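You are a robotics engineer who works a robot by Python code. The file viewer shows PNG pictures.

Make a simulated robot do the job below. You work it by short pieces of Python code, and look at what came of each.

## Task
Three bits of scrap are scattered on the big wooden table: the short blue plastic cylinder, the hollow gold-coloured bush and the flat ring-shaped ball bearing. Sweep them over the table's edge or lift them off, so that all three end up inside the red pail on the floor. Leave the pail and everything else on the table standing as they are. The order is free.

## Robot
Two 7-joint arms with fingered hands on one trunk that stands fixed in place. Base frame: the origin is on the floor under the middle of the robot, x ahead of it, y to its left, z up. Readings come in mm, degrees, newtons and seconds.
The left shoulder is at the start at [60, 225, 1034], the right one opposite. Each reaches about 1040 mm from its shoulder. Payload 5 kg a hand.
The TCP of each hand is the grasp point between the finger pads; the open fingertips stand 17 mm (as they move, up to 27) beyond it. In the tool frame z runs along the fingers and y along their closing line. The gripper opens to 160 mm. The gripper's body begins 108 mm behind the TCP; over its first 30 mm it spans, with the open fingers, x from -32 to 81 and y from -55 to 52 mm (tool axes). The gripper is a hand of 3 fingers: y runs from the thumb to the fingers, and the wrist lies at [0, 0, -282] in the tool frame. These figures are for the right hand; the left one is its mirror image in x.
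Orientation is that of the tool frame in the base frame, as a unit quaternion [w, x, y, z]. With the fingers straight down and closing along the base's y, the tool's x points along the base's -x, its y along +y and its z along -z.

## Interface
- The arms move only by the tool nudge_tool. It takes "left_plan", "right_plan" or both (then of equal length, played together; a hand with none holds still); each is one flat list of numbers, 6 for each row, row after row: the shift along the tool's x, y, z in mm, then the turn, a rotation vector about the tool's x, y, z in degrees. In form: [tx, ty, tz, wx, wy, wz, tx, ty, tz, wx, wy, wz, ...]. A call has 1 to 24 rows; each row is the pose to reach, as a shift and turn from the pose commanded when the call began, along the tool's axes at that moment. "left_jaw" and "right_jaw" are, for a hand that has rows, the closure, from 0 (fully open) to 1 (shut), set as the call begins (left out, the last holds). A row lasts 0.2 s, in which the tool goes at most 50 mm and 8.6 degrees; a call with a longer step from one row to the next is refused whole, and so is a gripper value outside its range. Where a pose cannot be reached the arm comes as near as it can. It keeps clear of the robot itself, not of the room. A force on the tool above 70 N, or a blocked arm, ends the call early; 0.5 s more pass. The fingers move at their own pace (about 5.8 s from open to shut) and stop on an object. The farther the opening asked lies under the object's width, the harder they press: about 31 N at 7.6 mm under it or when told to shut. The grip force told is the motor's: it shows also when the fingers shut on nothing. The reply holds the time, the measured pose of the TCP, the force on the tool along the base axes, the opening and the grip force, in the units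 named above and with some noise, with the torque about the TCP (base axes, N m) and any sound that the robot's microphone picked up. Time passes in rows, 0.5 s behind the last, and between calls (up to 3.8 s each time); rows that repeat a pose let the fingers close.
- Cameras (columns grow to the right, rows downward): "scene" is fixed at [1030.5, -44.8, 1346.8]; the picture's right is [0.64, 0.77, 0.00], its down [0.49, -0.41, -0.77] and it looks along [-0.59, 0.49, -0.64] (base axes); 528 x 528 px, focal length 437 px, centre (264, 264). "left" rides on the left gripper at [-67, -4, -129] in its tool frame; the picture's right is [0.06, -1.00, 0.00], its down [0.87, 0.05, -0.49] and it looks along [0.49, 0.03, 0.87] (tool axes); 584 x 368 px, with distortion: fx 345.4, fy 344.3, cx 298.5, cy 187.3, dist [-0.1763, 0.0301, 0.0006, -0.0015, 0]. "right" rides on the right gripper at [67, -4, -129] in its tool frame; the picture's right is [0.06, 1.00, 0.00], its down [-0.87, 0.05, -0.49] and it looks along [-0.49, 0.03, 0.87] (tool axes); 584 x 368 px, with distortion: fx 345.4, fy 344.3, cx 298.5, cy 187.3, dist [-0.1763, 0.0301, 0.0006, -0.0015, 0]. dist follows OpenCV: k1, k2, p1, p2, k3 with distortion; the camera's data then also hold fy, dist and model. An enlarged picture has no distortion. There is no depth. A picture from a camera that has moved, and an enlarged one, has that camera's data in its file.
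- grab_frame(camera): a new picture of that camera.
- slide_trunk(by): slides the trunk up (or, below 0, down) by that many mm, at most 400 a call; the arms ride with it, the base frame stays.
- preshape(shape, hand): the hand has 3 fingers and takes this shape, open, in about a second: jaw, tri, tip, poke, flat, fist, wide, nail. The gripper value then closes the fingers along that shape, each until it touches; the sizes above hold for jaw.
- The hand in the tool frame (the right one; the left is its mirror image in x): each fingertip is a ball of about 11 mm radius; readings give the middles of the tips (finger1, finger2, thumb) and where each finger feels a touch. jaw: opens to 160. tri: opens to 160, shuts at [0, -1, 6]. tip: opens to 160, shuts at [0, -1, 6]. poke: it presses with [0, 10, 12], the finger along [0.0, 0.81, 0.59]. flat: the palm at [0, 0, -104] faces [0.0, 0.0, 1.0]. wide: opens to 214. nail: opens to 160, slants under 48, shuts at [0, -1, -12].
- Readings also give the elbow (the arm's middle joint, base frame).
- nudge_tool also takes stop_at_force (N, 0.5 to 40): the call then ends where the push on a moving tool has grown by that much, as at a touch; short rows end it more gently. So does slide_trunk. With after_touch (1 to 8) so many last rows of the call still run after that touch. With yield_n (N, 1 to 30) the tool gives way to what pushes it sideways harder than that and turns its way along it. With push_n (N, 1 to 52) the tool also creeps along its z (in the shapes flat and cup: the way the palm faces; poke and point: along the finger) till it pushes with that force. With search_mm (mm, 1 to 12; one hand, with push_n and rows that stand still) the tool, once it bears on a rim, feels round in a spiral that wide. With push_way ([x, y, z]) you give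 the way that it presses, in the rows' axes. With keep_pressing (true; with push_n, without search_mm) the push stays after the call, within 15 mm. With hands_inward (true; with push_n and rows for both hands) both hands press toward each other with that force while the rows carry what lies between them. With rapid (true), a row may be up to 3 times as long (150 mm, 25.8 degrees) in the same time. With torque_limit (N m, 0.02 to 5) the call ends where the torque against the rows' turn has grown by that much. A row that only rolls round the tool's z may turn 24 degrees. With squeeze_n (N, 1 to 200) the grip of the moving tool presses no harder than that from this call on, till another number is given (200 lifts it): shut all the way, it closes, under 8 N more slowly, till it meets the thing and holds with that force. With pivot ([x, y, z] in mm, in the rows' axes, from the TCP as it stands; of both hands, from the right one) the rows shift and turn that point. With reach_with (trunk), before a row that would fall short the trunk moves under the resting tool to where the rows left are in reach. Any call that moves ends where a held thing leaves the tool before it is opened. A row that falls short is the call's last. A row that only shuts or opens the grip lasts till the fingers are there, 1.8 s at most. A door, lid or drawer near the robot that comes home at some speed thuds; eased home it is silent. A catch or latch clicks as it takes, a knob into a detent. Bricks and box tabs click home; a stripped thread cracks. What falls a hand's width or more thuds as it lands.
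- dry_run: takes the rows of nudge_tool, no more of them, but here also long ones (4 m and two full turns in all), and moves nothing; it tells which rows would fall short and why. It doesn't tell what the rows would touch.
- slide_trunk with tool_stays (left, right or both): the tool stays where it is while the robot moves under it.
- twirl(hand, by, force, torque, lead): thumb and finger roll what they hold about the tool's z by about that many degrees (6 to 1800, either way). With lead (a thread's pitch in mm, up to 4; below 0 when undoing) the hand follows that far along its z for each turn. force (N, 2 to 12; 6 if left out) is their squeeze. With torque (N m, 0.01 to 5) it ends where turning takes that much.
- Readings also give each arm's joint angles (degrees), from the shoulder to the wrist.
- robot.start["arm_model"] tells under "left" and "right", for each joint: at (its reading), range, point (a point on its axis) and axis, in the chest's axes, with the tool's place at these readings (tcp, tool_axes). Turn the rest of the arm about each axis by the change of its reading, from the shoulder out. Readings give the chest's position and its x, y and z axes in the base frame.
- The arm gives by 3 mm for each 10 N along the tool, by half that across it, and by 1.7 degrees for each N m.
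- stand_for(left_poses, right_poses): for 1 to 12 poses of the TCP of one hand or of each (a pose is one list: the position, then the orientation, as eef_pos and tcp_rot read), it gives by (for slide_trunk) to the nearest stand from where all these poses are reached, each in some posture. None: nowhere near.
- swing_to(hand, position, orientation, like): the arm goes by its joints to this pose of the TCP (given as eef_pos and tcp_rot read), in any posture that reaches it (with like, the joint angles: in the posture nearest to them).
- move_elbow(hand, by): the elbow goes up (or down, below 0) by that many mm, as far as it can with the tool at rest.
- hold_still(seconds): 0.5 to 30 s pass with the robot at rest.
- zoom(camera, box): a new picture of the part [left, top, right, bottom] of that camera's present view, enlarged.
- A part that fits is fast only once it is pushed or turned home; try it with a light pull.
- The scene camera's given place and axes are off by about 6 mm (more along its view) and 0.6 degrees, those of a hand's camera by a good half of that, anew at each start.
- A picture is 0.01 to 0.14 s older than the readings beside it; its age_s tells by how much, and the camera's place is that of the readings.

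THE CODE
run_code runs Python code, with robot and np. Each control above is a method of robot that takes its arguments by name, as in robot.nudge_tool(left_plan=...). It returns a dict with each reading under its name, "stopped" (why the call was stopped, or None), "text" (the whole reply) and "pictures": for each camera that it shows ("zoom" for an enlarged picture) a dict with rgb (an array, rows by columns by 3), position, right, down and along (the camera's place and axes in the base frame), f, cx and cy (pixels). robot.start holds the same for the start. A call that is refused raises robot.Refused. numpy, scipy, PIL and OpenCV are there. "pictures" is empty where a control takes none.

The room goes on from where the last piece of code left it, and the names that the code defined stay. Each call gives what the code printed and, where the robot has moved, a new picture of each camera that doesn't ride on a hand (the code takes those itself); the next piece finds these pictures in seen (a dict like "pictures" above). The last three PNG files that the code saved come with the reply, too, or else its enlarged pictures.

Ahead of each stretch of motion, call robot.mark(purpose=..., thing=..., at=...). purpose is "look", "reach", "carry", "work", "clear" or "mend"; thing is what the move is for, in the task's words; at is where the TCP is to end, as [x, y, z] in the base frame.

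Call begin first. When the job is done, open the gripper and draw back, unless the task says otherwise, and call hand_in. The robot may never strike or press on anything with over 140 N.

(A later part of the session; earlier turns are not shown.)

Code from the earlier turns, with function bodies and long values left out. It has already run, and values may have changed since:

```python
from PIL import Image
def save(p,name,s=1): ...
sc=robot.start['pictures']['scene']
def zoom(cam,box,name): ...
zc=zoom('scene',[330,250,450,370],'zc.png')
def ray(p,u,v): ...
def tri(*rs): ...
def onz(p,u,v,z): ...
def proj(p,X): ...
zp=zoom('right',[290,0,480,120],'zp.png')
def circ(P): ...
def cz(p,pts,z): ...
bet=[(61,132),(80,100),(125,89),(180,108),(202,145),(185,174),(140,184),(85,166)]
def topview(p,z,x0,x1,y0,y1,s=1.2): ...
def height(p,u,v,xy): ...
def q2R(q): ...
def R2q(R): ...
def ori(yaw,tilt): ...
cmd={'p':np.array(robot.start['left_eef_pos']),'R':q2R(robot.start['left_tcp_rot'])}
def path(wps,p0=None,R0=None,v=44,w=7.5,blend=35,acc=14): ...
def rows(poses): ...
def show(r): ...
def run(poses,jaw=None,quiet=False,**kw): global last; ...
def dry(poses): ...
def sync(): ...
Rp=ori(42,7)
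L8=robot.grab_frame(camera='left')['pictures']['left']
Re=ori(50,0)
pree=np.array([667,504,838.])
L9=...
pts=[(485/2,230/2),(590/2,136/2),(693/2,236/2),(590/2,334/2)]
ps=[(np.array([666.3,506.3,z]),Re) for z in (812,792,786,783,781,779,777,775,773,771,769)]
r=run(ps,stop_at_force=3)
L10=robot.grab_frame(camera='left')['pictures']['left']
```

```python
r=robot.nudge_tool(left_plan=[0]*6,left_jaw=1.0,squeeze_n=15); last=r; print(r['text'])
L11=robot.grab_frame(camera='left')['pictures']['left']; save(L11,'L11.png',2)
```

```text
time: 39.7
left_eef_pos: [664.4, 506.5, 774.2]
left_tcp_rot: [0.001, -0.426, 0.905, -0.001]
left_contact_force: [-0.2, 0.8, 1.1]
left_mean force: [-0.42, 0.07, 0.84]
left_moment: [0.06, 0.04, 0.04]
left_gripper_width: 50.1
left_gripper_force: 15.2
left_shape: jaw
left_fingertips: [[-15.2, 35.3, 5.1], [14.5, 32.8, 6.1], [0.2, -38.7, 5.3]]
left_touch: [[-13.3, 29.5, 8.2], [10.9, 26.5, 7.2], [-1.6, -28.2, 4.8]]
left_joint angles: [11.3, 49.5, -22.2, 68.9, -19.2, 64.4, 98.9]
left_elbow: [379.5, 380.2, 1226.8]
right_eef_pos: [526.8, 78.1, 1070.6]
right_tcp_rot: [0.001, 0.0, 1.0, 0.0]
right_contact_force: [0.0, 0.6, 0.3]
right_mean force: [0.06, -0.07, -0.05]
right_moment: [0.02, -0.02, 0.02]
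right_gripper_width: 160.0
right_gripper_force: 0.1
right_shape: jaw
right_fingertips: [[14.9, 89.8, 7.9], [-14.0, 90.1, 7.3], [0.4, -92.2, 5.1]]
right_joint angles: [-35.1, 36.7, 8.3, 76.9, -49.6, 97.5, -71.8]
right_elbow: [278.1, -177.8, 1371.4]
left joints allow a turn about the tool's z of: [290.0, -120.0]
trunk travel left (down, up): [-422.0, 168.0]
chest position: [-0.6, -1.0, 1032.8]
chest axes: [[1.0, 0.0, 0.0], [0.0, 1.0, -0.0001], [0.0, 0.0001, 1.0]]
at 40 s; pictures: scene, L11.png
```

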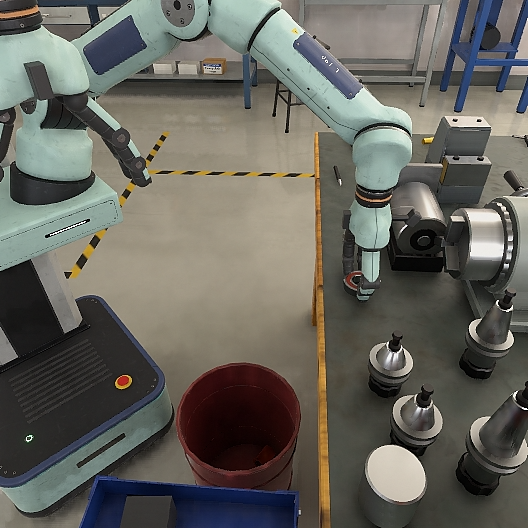

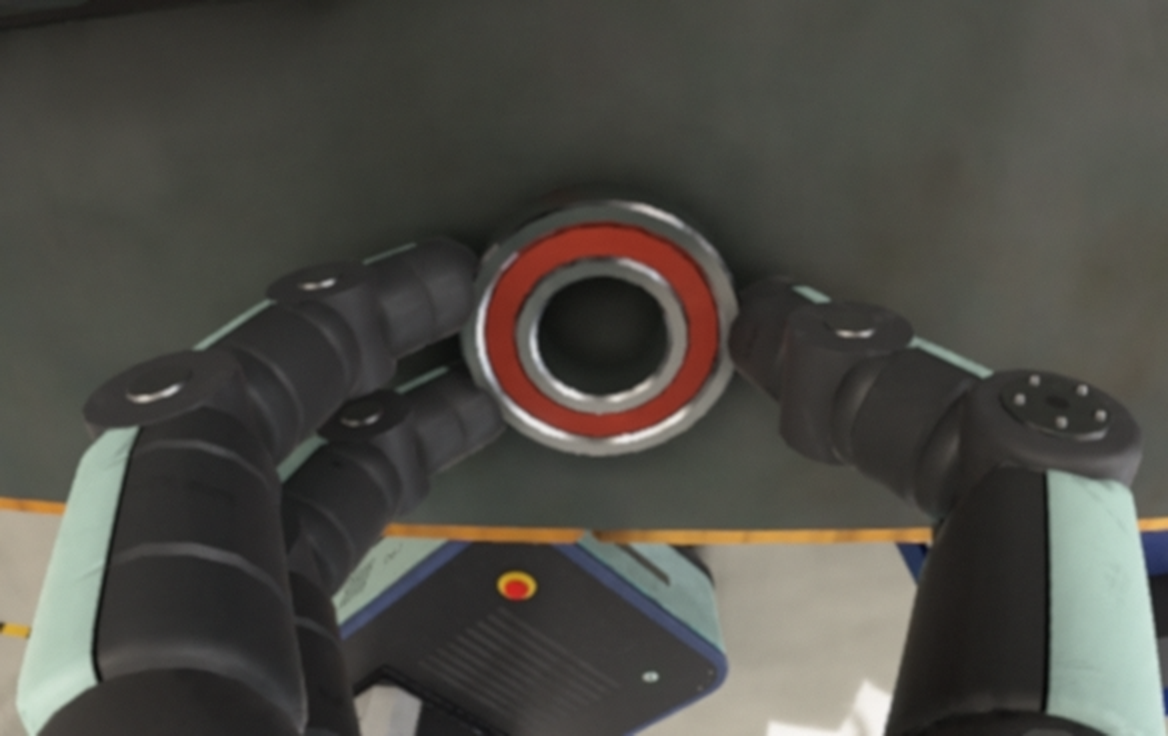

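```python
sync()
drop=np.array([520,292,280.]);Rp=ori(42,4)
robot.mark(purpose='carry',thing='flat ring-shaped ball bearing',at=[float(x) for x in drop])
p0=cmd['p'].copy()
r=run([(p0+[0,0,d],cmd['R']) for d in(5,14,24,31)])
L12=robot.grab_frame(camera='left')['pictures']['left']; save(L12,'L12.png',2)
z=zoom('scene',[325,230,405,310],'z.png')
```

```text
time: 40.8
left_eef_pos: [667.1, 506.5, 805.5]
left_tcp_rot: [0.002, -0.425, 0.905, -0.002]
left_contact_force: [-0.4, -0.5, -1.3]
left_moment: [0.02, -0.02, 0.0]
left_gripper_width: 49.1
left_gripper_force: 14.7
left_shape: jaw
left_fingertips: [[-14.6, 34.6, 7.6], [14.5, 32.8, 6.1], [0.2, -38.7, 5.3]]
left_touch: [[-12.8, 26.6, 5.1], [11.3, 25.6, 6.2], [-2.3, -29.5, 4.2]]
left_joint angles: [10.1, 47.4, -22.9, 68.0, -20.2, 68.2, 97.6]
left_elbow: [373.5, 377.9, 1237.8]
right_eef_pos: [527.0, 78.3, 1070.5]
right_tcp_rot: [0.001, 0.0, 1.0, 0.0]
right_contact_force: [1.0, 0.3, -0.2]
right_moment: [0.01, -0.04, -0.02]
right_gripper_width: 160.0
right_gripper_force: 0.0
right_shape: jaw
right_fingertips: [[14.9, 89.8, 7.9], [-14.0, 90.1, 7.3], [0.4, -92.2, 5.1]]
right_joint angles: [-35.1, 36.7, 8.3, 76.9, -49.6, 97.6, -71.8]
right_elbow: [278.5, -175.8, 1366.0]
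left joints allow a turn about the tool's z of: [290.0, -150.0]
trunk travel left (down, up): [-422.0, 168.0]
chest position: [-0.4, -0.9, 1032.7]
chest axes: [[1.0, 0.0, -0.0002], [0.0, 1.0, -0.0002], [0.0002, 0.0002, 1.0]]
z.png (528, 528, 3) {'position': array([1030.5,  -44.8, 1346.8]), 'right': array([0.6397, 0.7686, 0.    ]), 'down': array([ 0.4917, -0.4092, -0.7686]), 'along': array([-0.5908,  0.4917, -0.6397]), 'f': 2882.4, 'cx': -402.6, 'cy': 224.4, 'age_s': 0.094}
at 41 s; pictures: scene, L12.png, z.png
```

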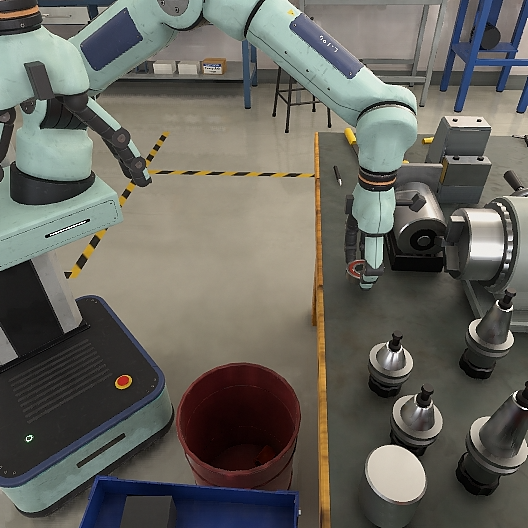

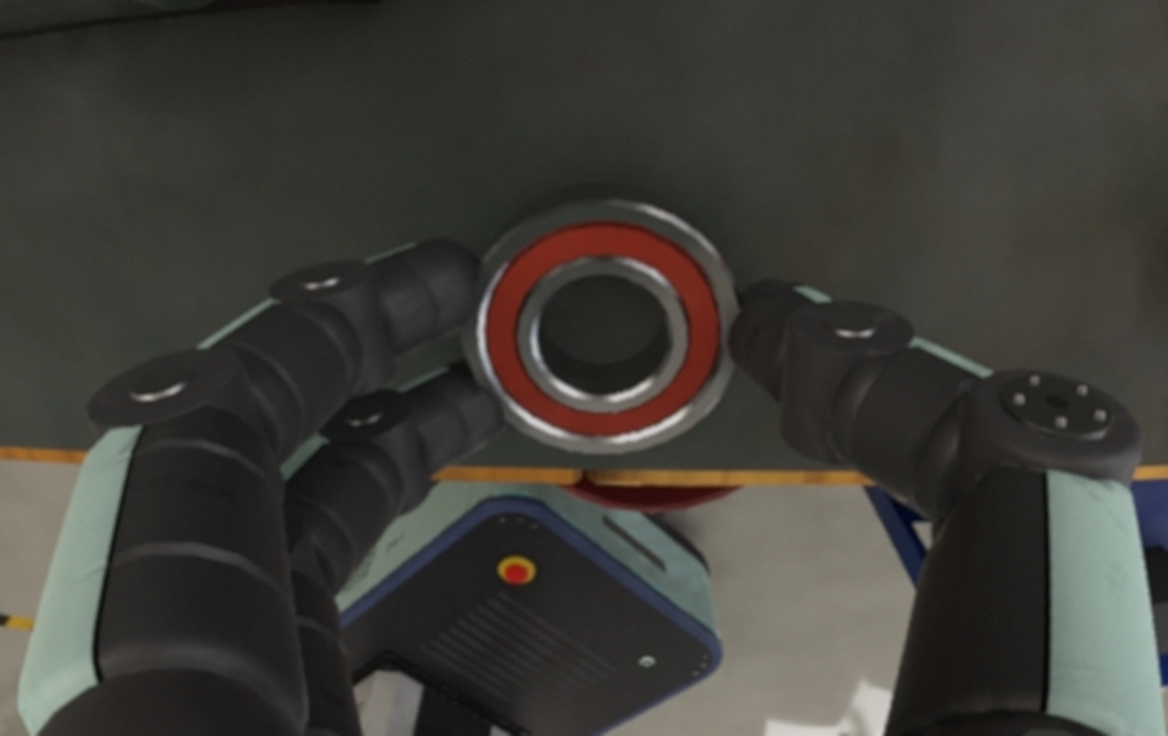

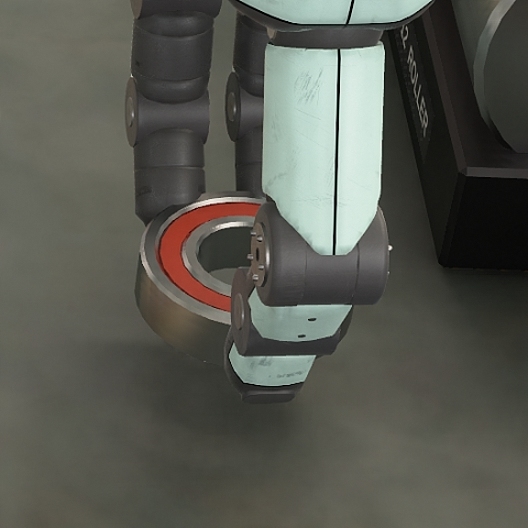

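```python
sync()
pp=path([((550,440,818),ori(48,1)),((497,383,710),ori(45,3)),((516,310,520),Rp),(drop,Rp)],v=44,blend=28,acc=12)
print(len(pp),[p.round() for p,_ in pp]); d=robot.dry_run(left_plan=rows(pp));print(d['text'])
if d['text'].startswith('every'):
    r=run(pp)
    L13=robot.grab_frame(camera='left')['pictures']['left']; save(L13,'L13.png',1.5)
```

```text
20 [array([657., 501., 807.]), array([637., 489., 809.]), array([607., 472., 812.]), array([572., 452., 813.]), array([544., 432., 799.]), array([526., 414., 768.]), array([510., 396., 733.]), array([501., 379., 697.]), array([502., 363., 658.]), array([506., 348., 619.]), array([510., 333., 579.]), array([514., 319., 540.]), array([516., 309., 499.]), array([517., 305., 457.]), array([518., 302., 415.]), array([518., 299., 372.]), array([519., 296., 335.]), array([520., 294., 308.]), array([520., 293., 289.]), array([520., 292., 280.])]
every row is in reach
left fingertips at the last pose, as now bent (base frame): [[504.0, 329.0, 273.0], [483.0, 307.0, 272.0], [542.0, 264.0, 274.0]]
time: 45.2
left_eef_pos: [518.1, 290.3, 277.9]
left_tcp_rot: [0.03, -0.36, 0.932, 0.013]
left_contact_force: [-0.3, -0.2, -2.4]
left_moment: [0.0, 0.0, 0.01]
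left_gripper_width: 49.6
left_gripper_force: 15.2
left_shape: jaw
left_fingertips: [[-14.6, 34.6, 7.6], [14.5, 32.8, 6.1], [0.2, -38.7, 5.3]]
left_touch: [[-13.3, 27.7, 7.0], [11.0, 25.7, 6.6], [-2.4, -28.9, 5.7]]
left_joint angles: [8.8, 100.1, -22.9, 73.4, 3.5, 1.5, 123.7]
left_elbow: [439.1, 259.7, 910.1]
right_eef_pos: [527.0, 78.2, 1070.5]
right_tcp_rot: [0.001, 0.0, 1.0, 0.0]
right_contact_force: [0.4, 0.1, 0.0]
right_moment: [-0.03, -0.03, -0.03]
right_gripper_width: 160.0
right_gripper_force: 0.1
right_shape: jaw
right_fingertips: [[14.9, 89.8, 7.9], [-14.0, 90.1, 7.3], [0.4, -92.2, 5.1]]
right_joint angles: [-35.1, 36.7, 8.3, 76.9, -49.5, 97.5, -71.8]
right_elbow: [276.5, -177.6, 1372.1]
left joints allow a turn about the tool's z of: [360.0, -120.0]
trunk travel left (down, up): [-422.0, 168.0]
chest position: [-0.4, -1.0, 1032.8]
chest axes: [[1.0, 0.0, -0.0002], [0.0, 1.0, -0.0001], [0.0002, 0.0001, 1.0]]
at 45 s; pictures: scene, L13.png
```

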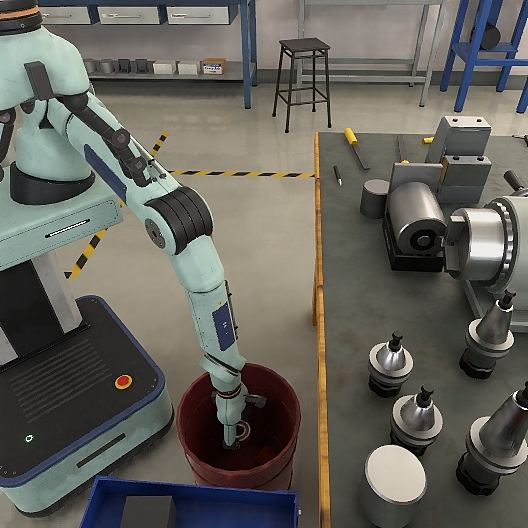

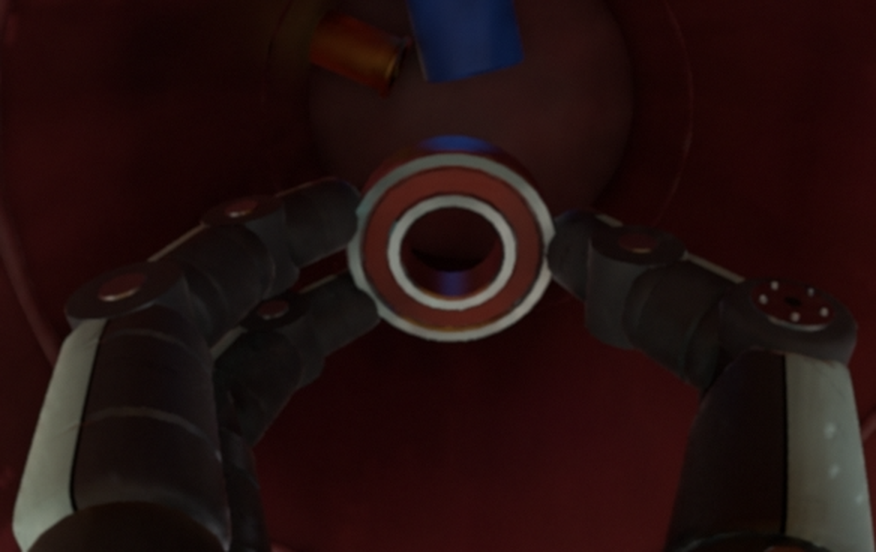

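```python
sync()
end=np.array([420,430,880.])
robot.mark(purpose='clear',thing='flat ring-shaped ball bearing',at=[float(x) for x in end])
r=robot.nudge_tool(left_plan=[0]*6,left_jaw=0.55); last=r; print(r['left_gripper_width'],r.get('left_touch'),r['text'].splitlines()[-1])
L14=robot.grab_frame(camera='left')['pictures']['left']; save(L14,'L14.png',1.5)
if not r.get('left_touch') and r['left_gripper_width']>65:
    sync()
    pp=path([((510,312,520),Rp),(end,ori(25,0))],v=47,blend=35)
    d=robot.dry_run(left_plan=rows(pp));print(d['text'])
    if d['text'].startswith('every'):
        r=run(pp,jaw=0.0)
S=robot.grab_frame(camera='scene')['pictures']['scene']
R1=robot.grab_frame(camera='right')['pictures']['right']
zp1=robot.zoom(camera='right',box=[290,0,480,120])['pictures']['zoom']
Image.fromarray((255*(np.hstack([zp['rgb'],zp1['rgb']])/255.)**0.7).astype(np.uint8)).save('pail.png')
df=np.clip(np.abs(S['rgb'].astype(int)-sc['rgb'].astype(int))*3,0,255).astype(np.uint8)
Image.fromarray(df).resize((900,900)).save('diff.png')
```

```text
70.9 None chest axes: [[1.0, 0.0, -0.0001], [0.0, 1.0, -0.0001], [0.0001, 0.0001, 1.0]]
every row is in reach
left fingertips at the last pose, as now bent (base frame): [[414.0, 480.0, 875.0], [386.0, 467.0, 875.0], [439.0, 388.0, 876.0]]
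time: 50.6
left_eef_pos: [418.0, 432.7, 884.4]
left_tcp_rot: [-0.001, -0.216, 0.976, -0.001]
left_contact_force: [-0.2, -0.3, -0.1]
left_moment: [0.02, -0.01, -0.02]
left_gripper_width: 159.9
left_gripper_force: 0.0
left_shape: jaw
left_fingertips: [[-15.5, 90.1, 5.9], [14.8, 91.4, 5.5], [-0.1, -92.2, 5.2]]
left_joint angles: [-11.7, 9.5, -38.0, 122.2, -31.0, 49.9, 88.8]
left_elbow: [161.6, 362.4, 1398.7]
right_eef_pos: [526.8, 78.2, 1070.6]
right_tcp_rot: [0.001, 0.0, 1.0, 0.0]
right_contact_force: [0.5, -0.3, -0.2]
right_moment: [0.0, -0.03, 0.0]
right_gripper_width: 160.0
right_gripper_force: 0.0
right_shape: jaw
right_fingertips: [[14.9, 89.8, 7.9], [-14.0, 90.1, 7.3], [0.4, -92.2, 5.1]]
right_joint angles: [-35.1, 36.7, 8.3, 76.9, -49.6, 97.6, -71.8]
right_elbow: [278.7, -175.3, 1369.4]
left joints allow a turn about the tool's z of: [270.0, -170.0]
trunk travel left (down, up): [-422.0, 168.0]
chest position: [-0.6, -1.0, 1032.7]
chest axes: [[1.0, 0.0, 0.0], [0.0, 1.0, -0.0001], [0.0, 0.0001, 1.0]]
at 51 s; pictures: scene, L14.png, pail.png, diff.png
```

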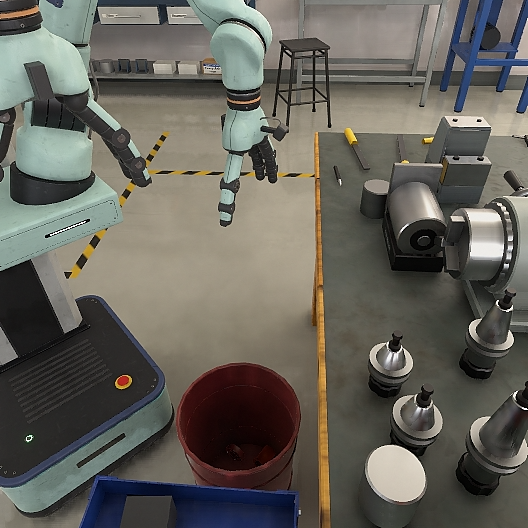

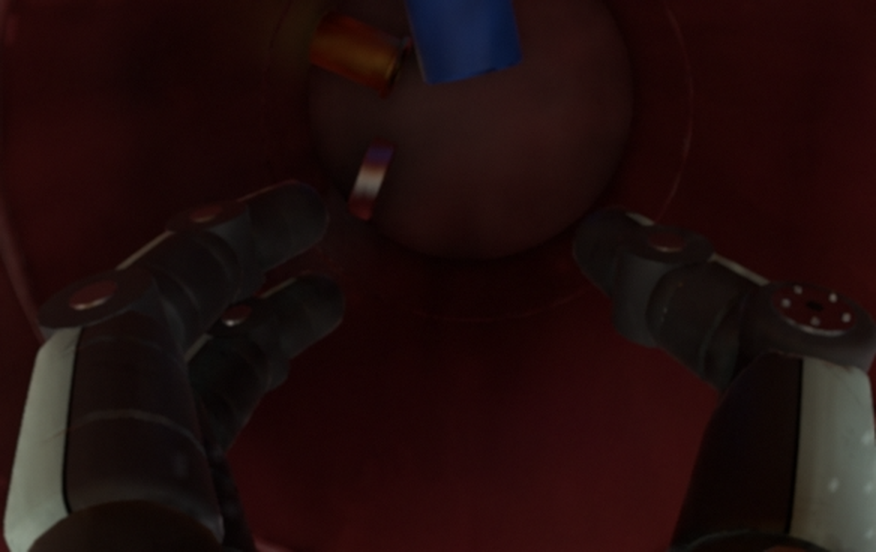

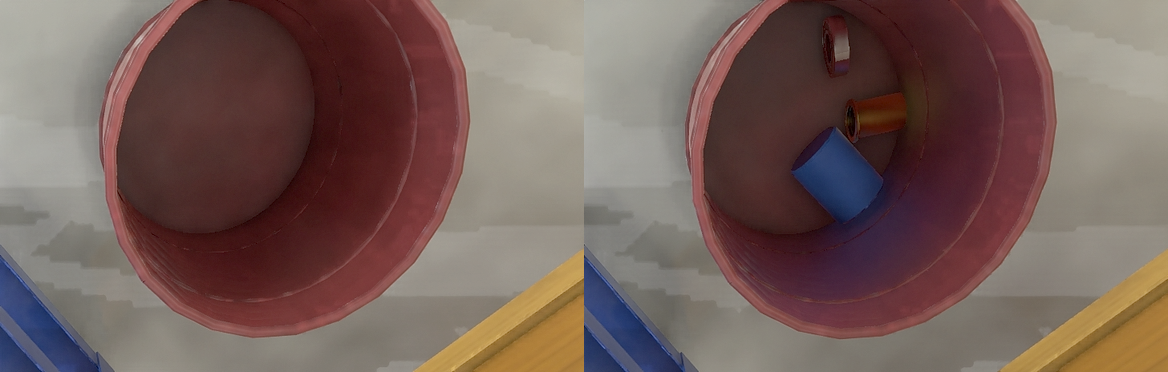

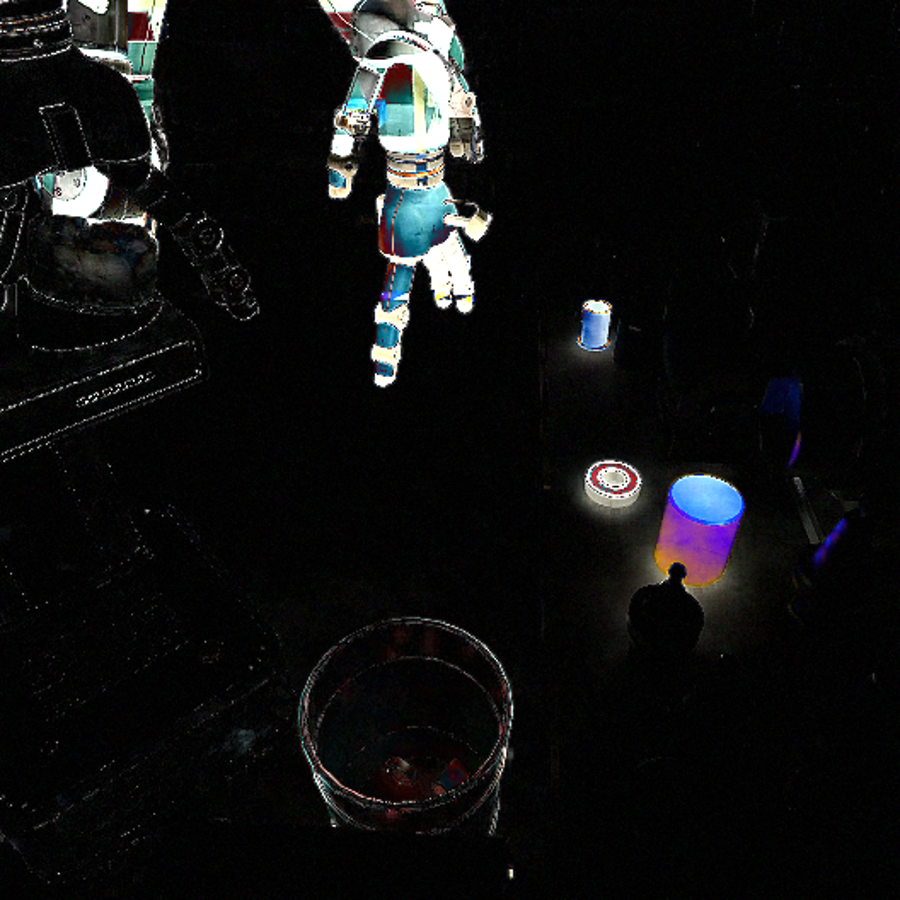

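```python
r=robot.zoom(camera='right',box=[290,0,480,120]); zp2=r['pictures']['zoom']; print(r['text'][:200])
Image.fromarray((255*(np.hstack([zp1['rgb'],zp2['rgb']])/255.)**0.7).astype(np.uint8)).save('pail.png')
print(onz(L14,372/1.5,180/1.5,40).round(),onz(zp1,836-584,46,40).round())
```

```text
2.57 times; it has an f, cx and cy of its own
[453. 314.  40.] [445. 315.  40.]
at 51 s; pictures: pail.png
```

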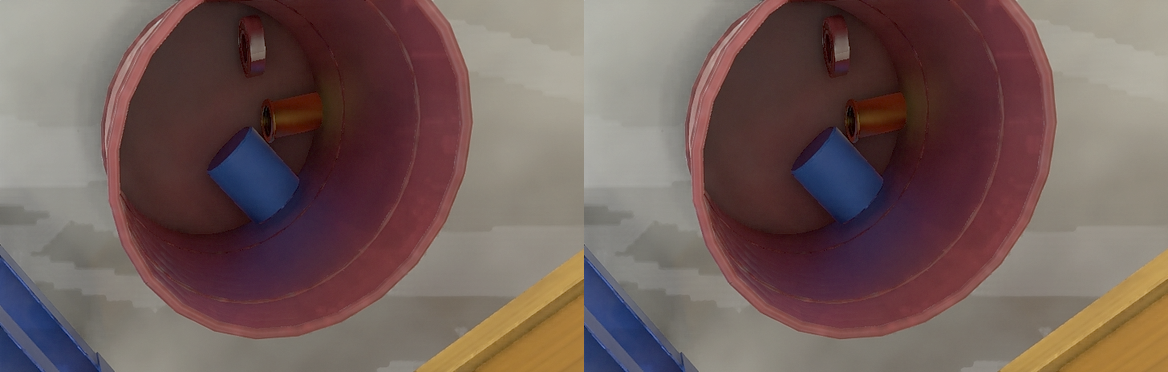

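Request:
hand_in()

```text
Handed in.
```

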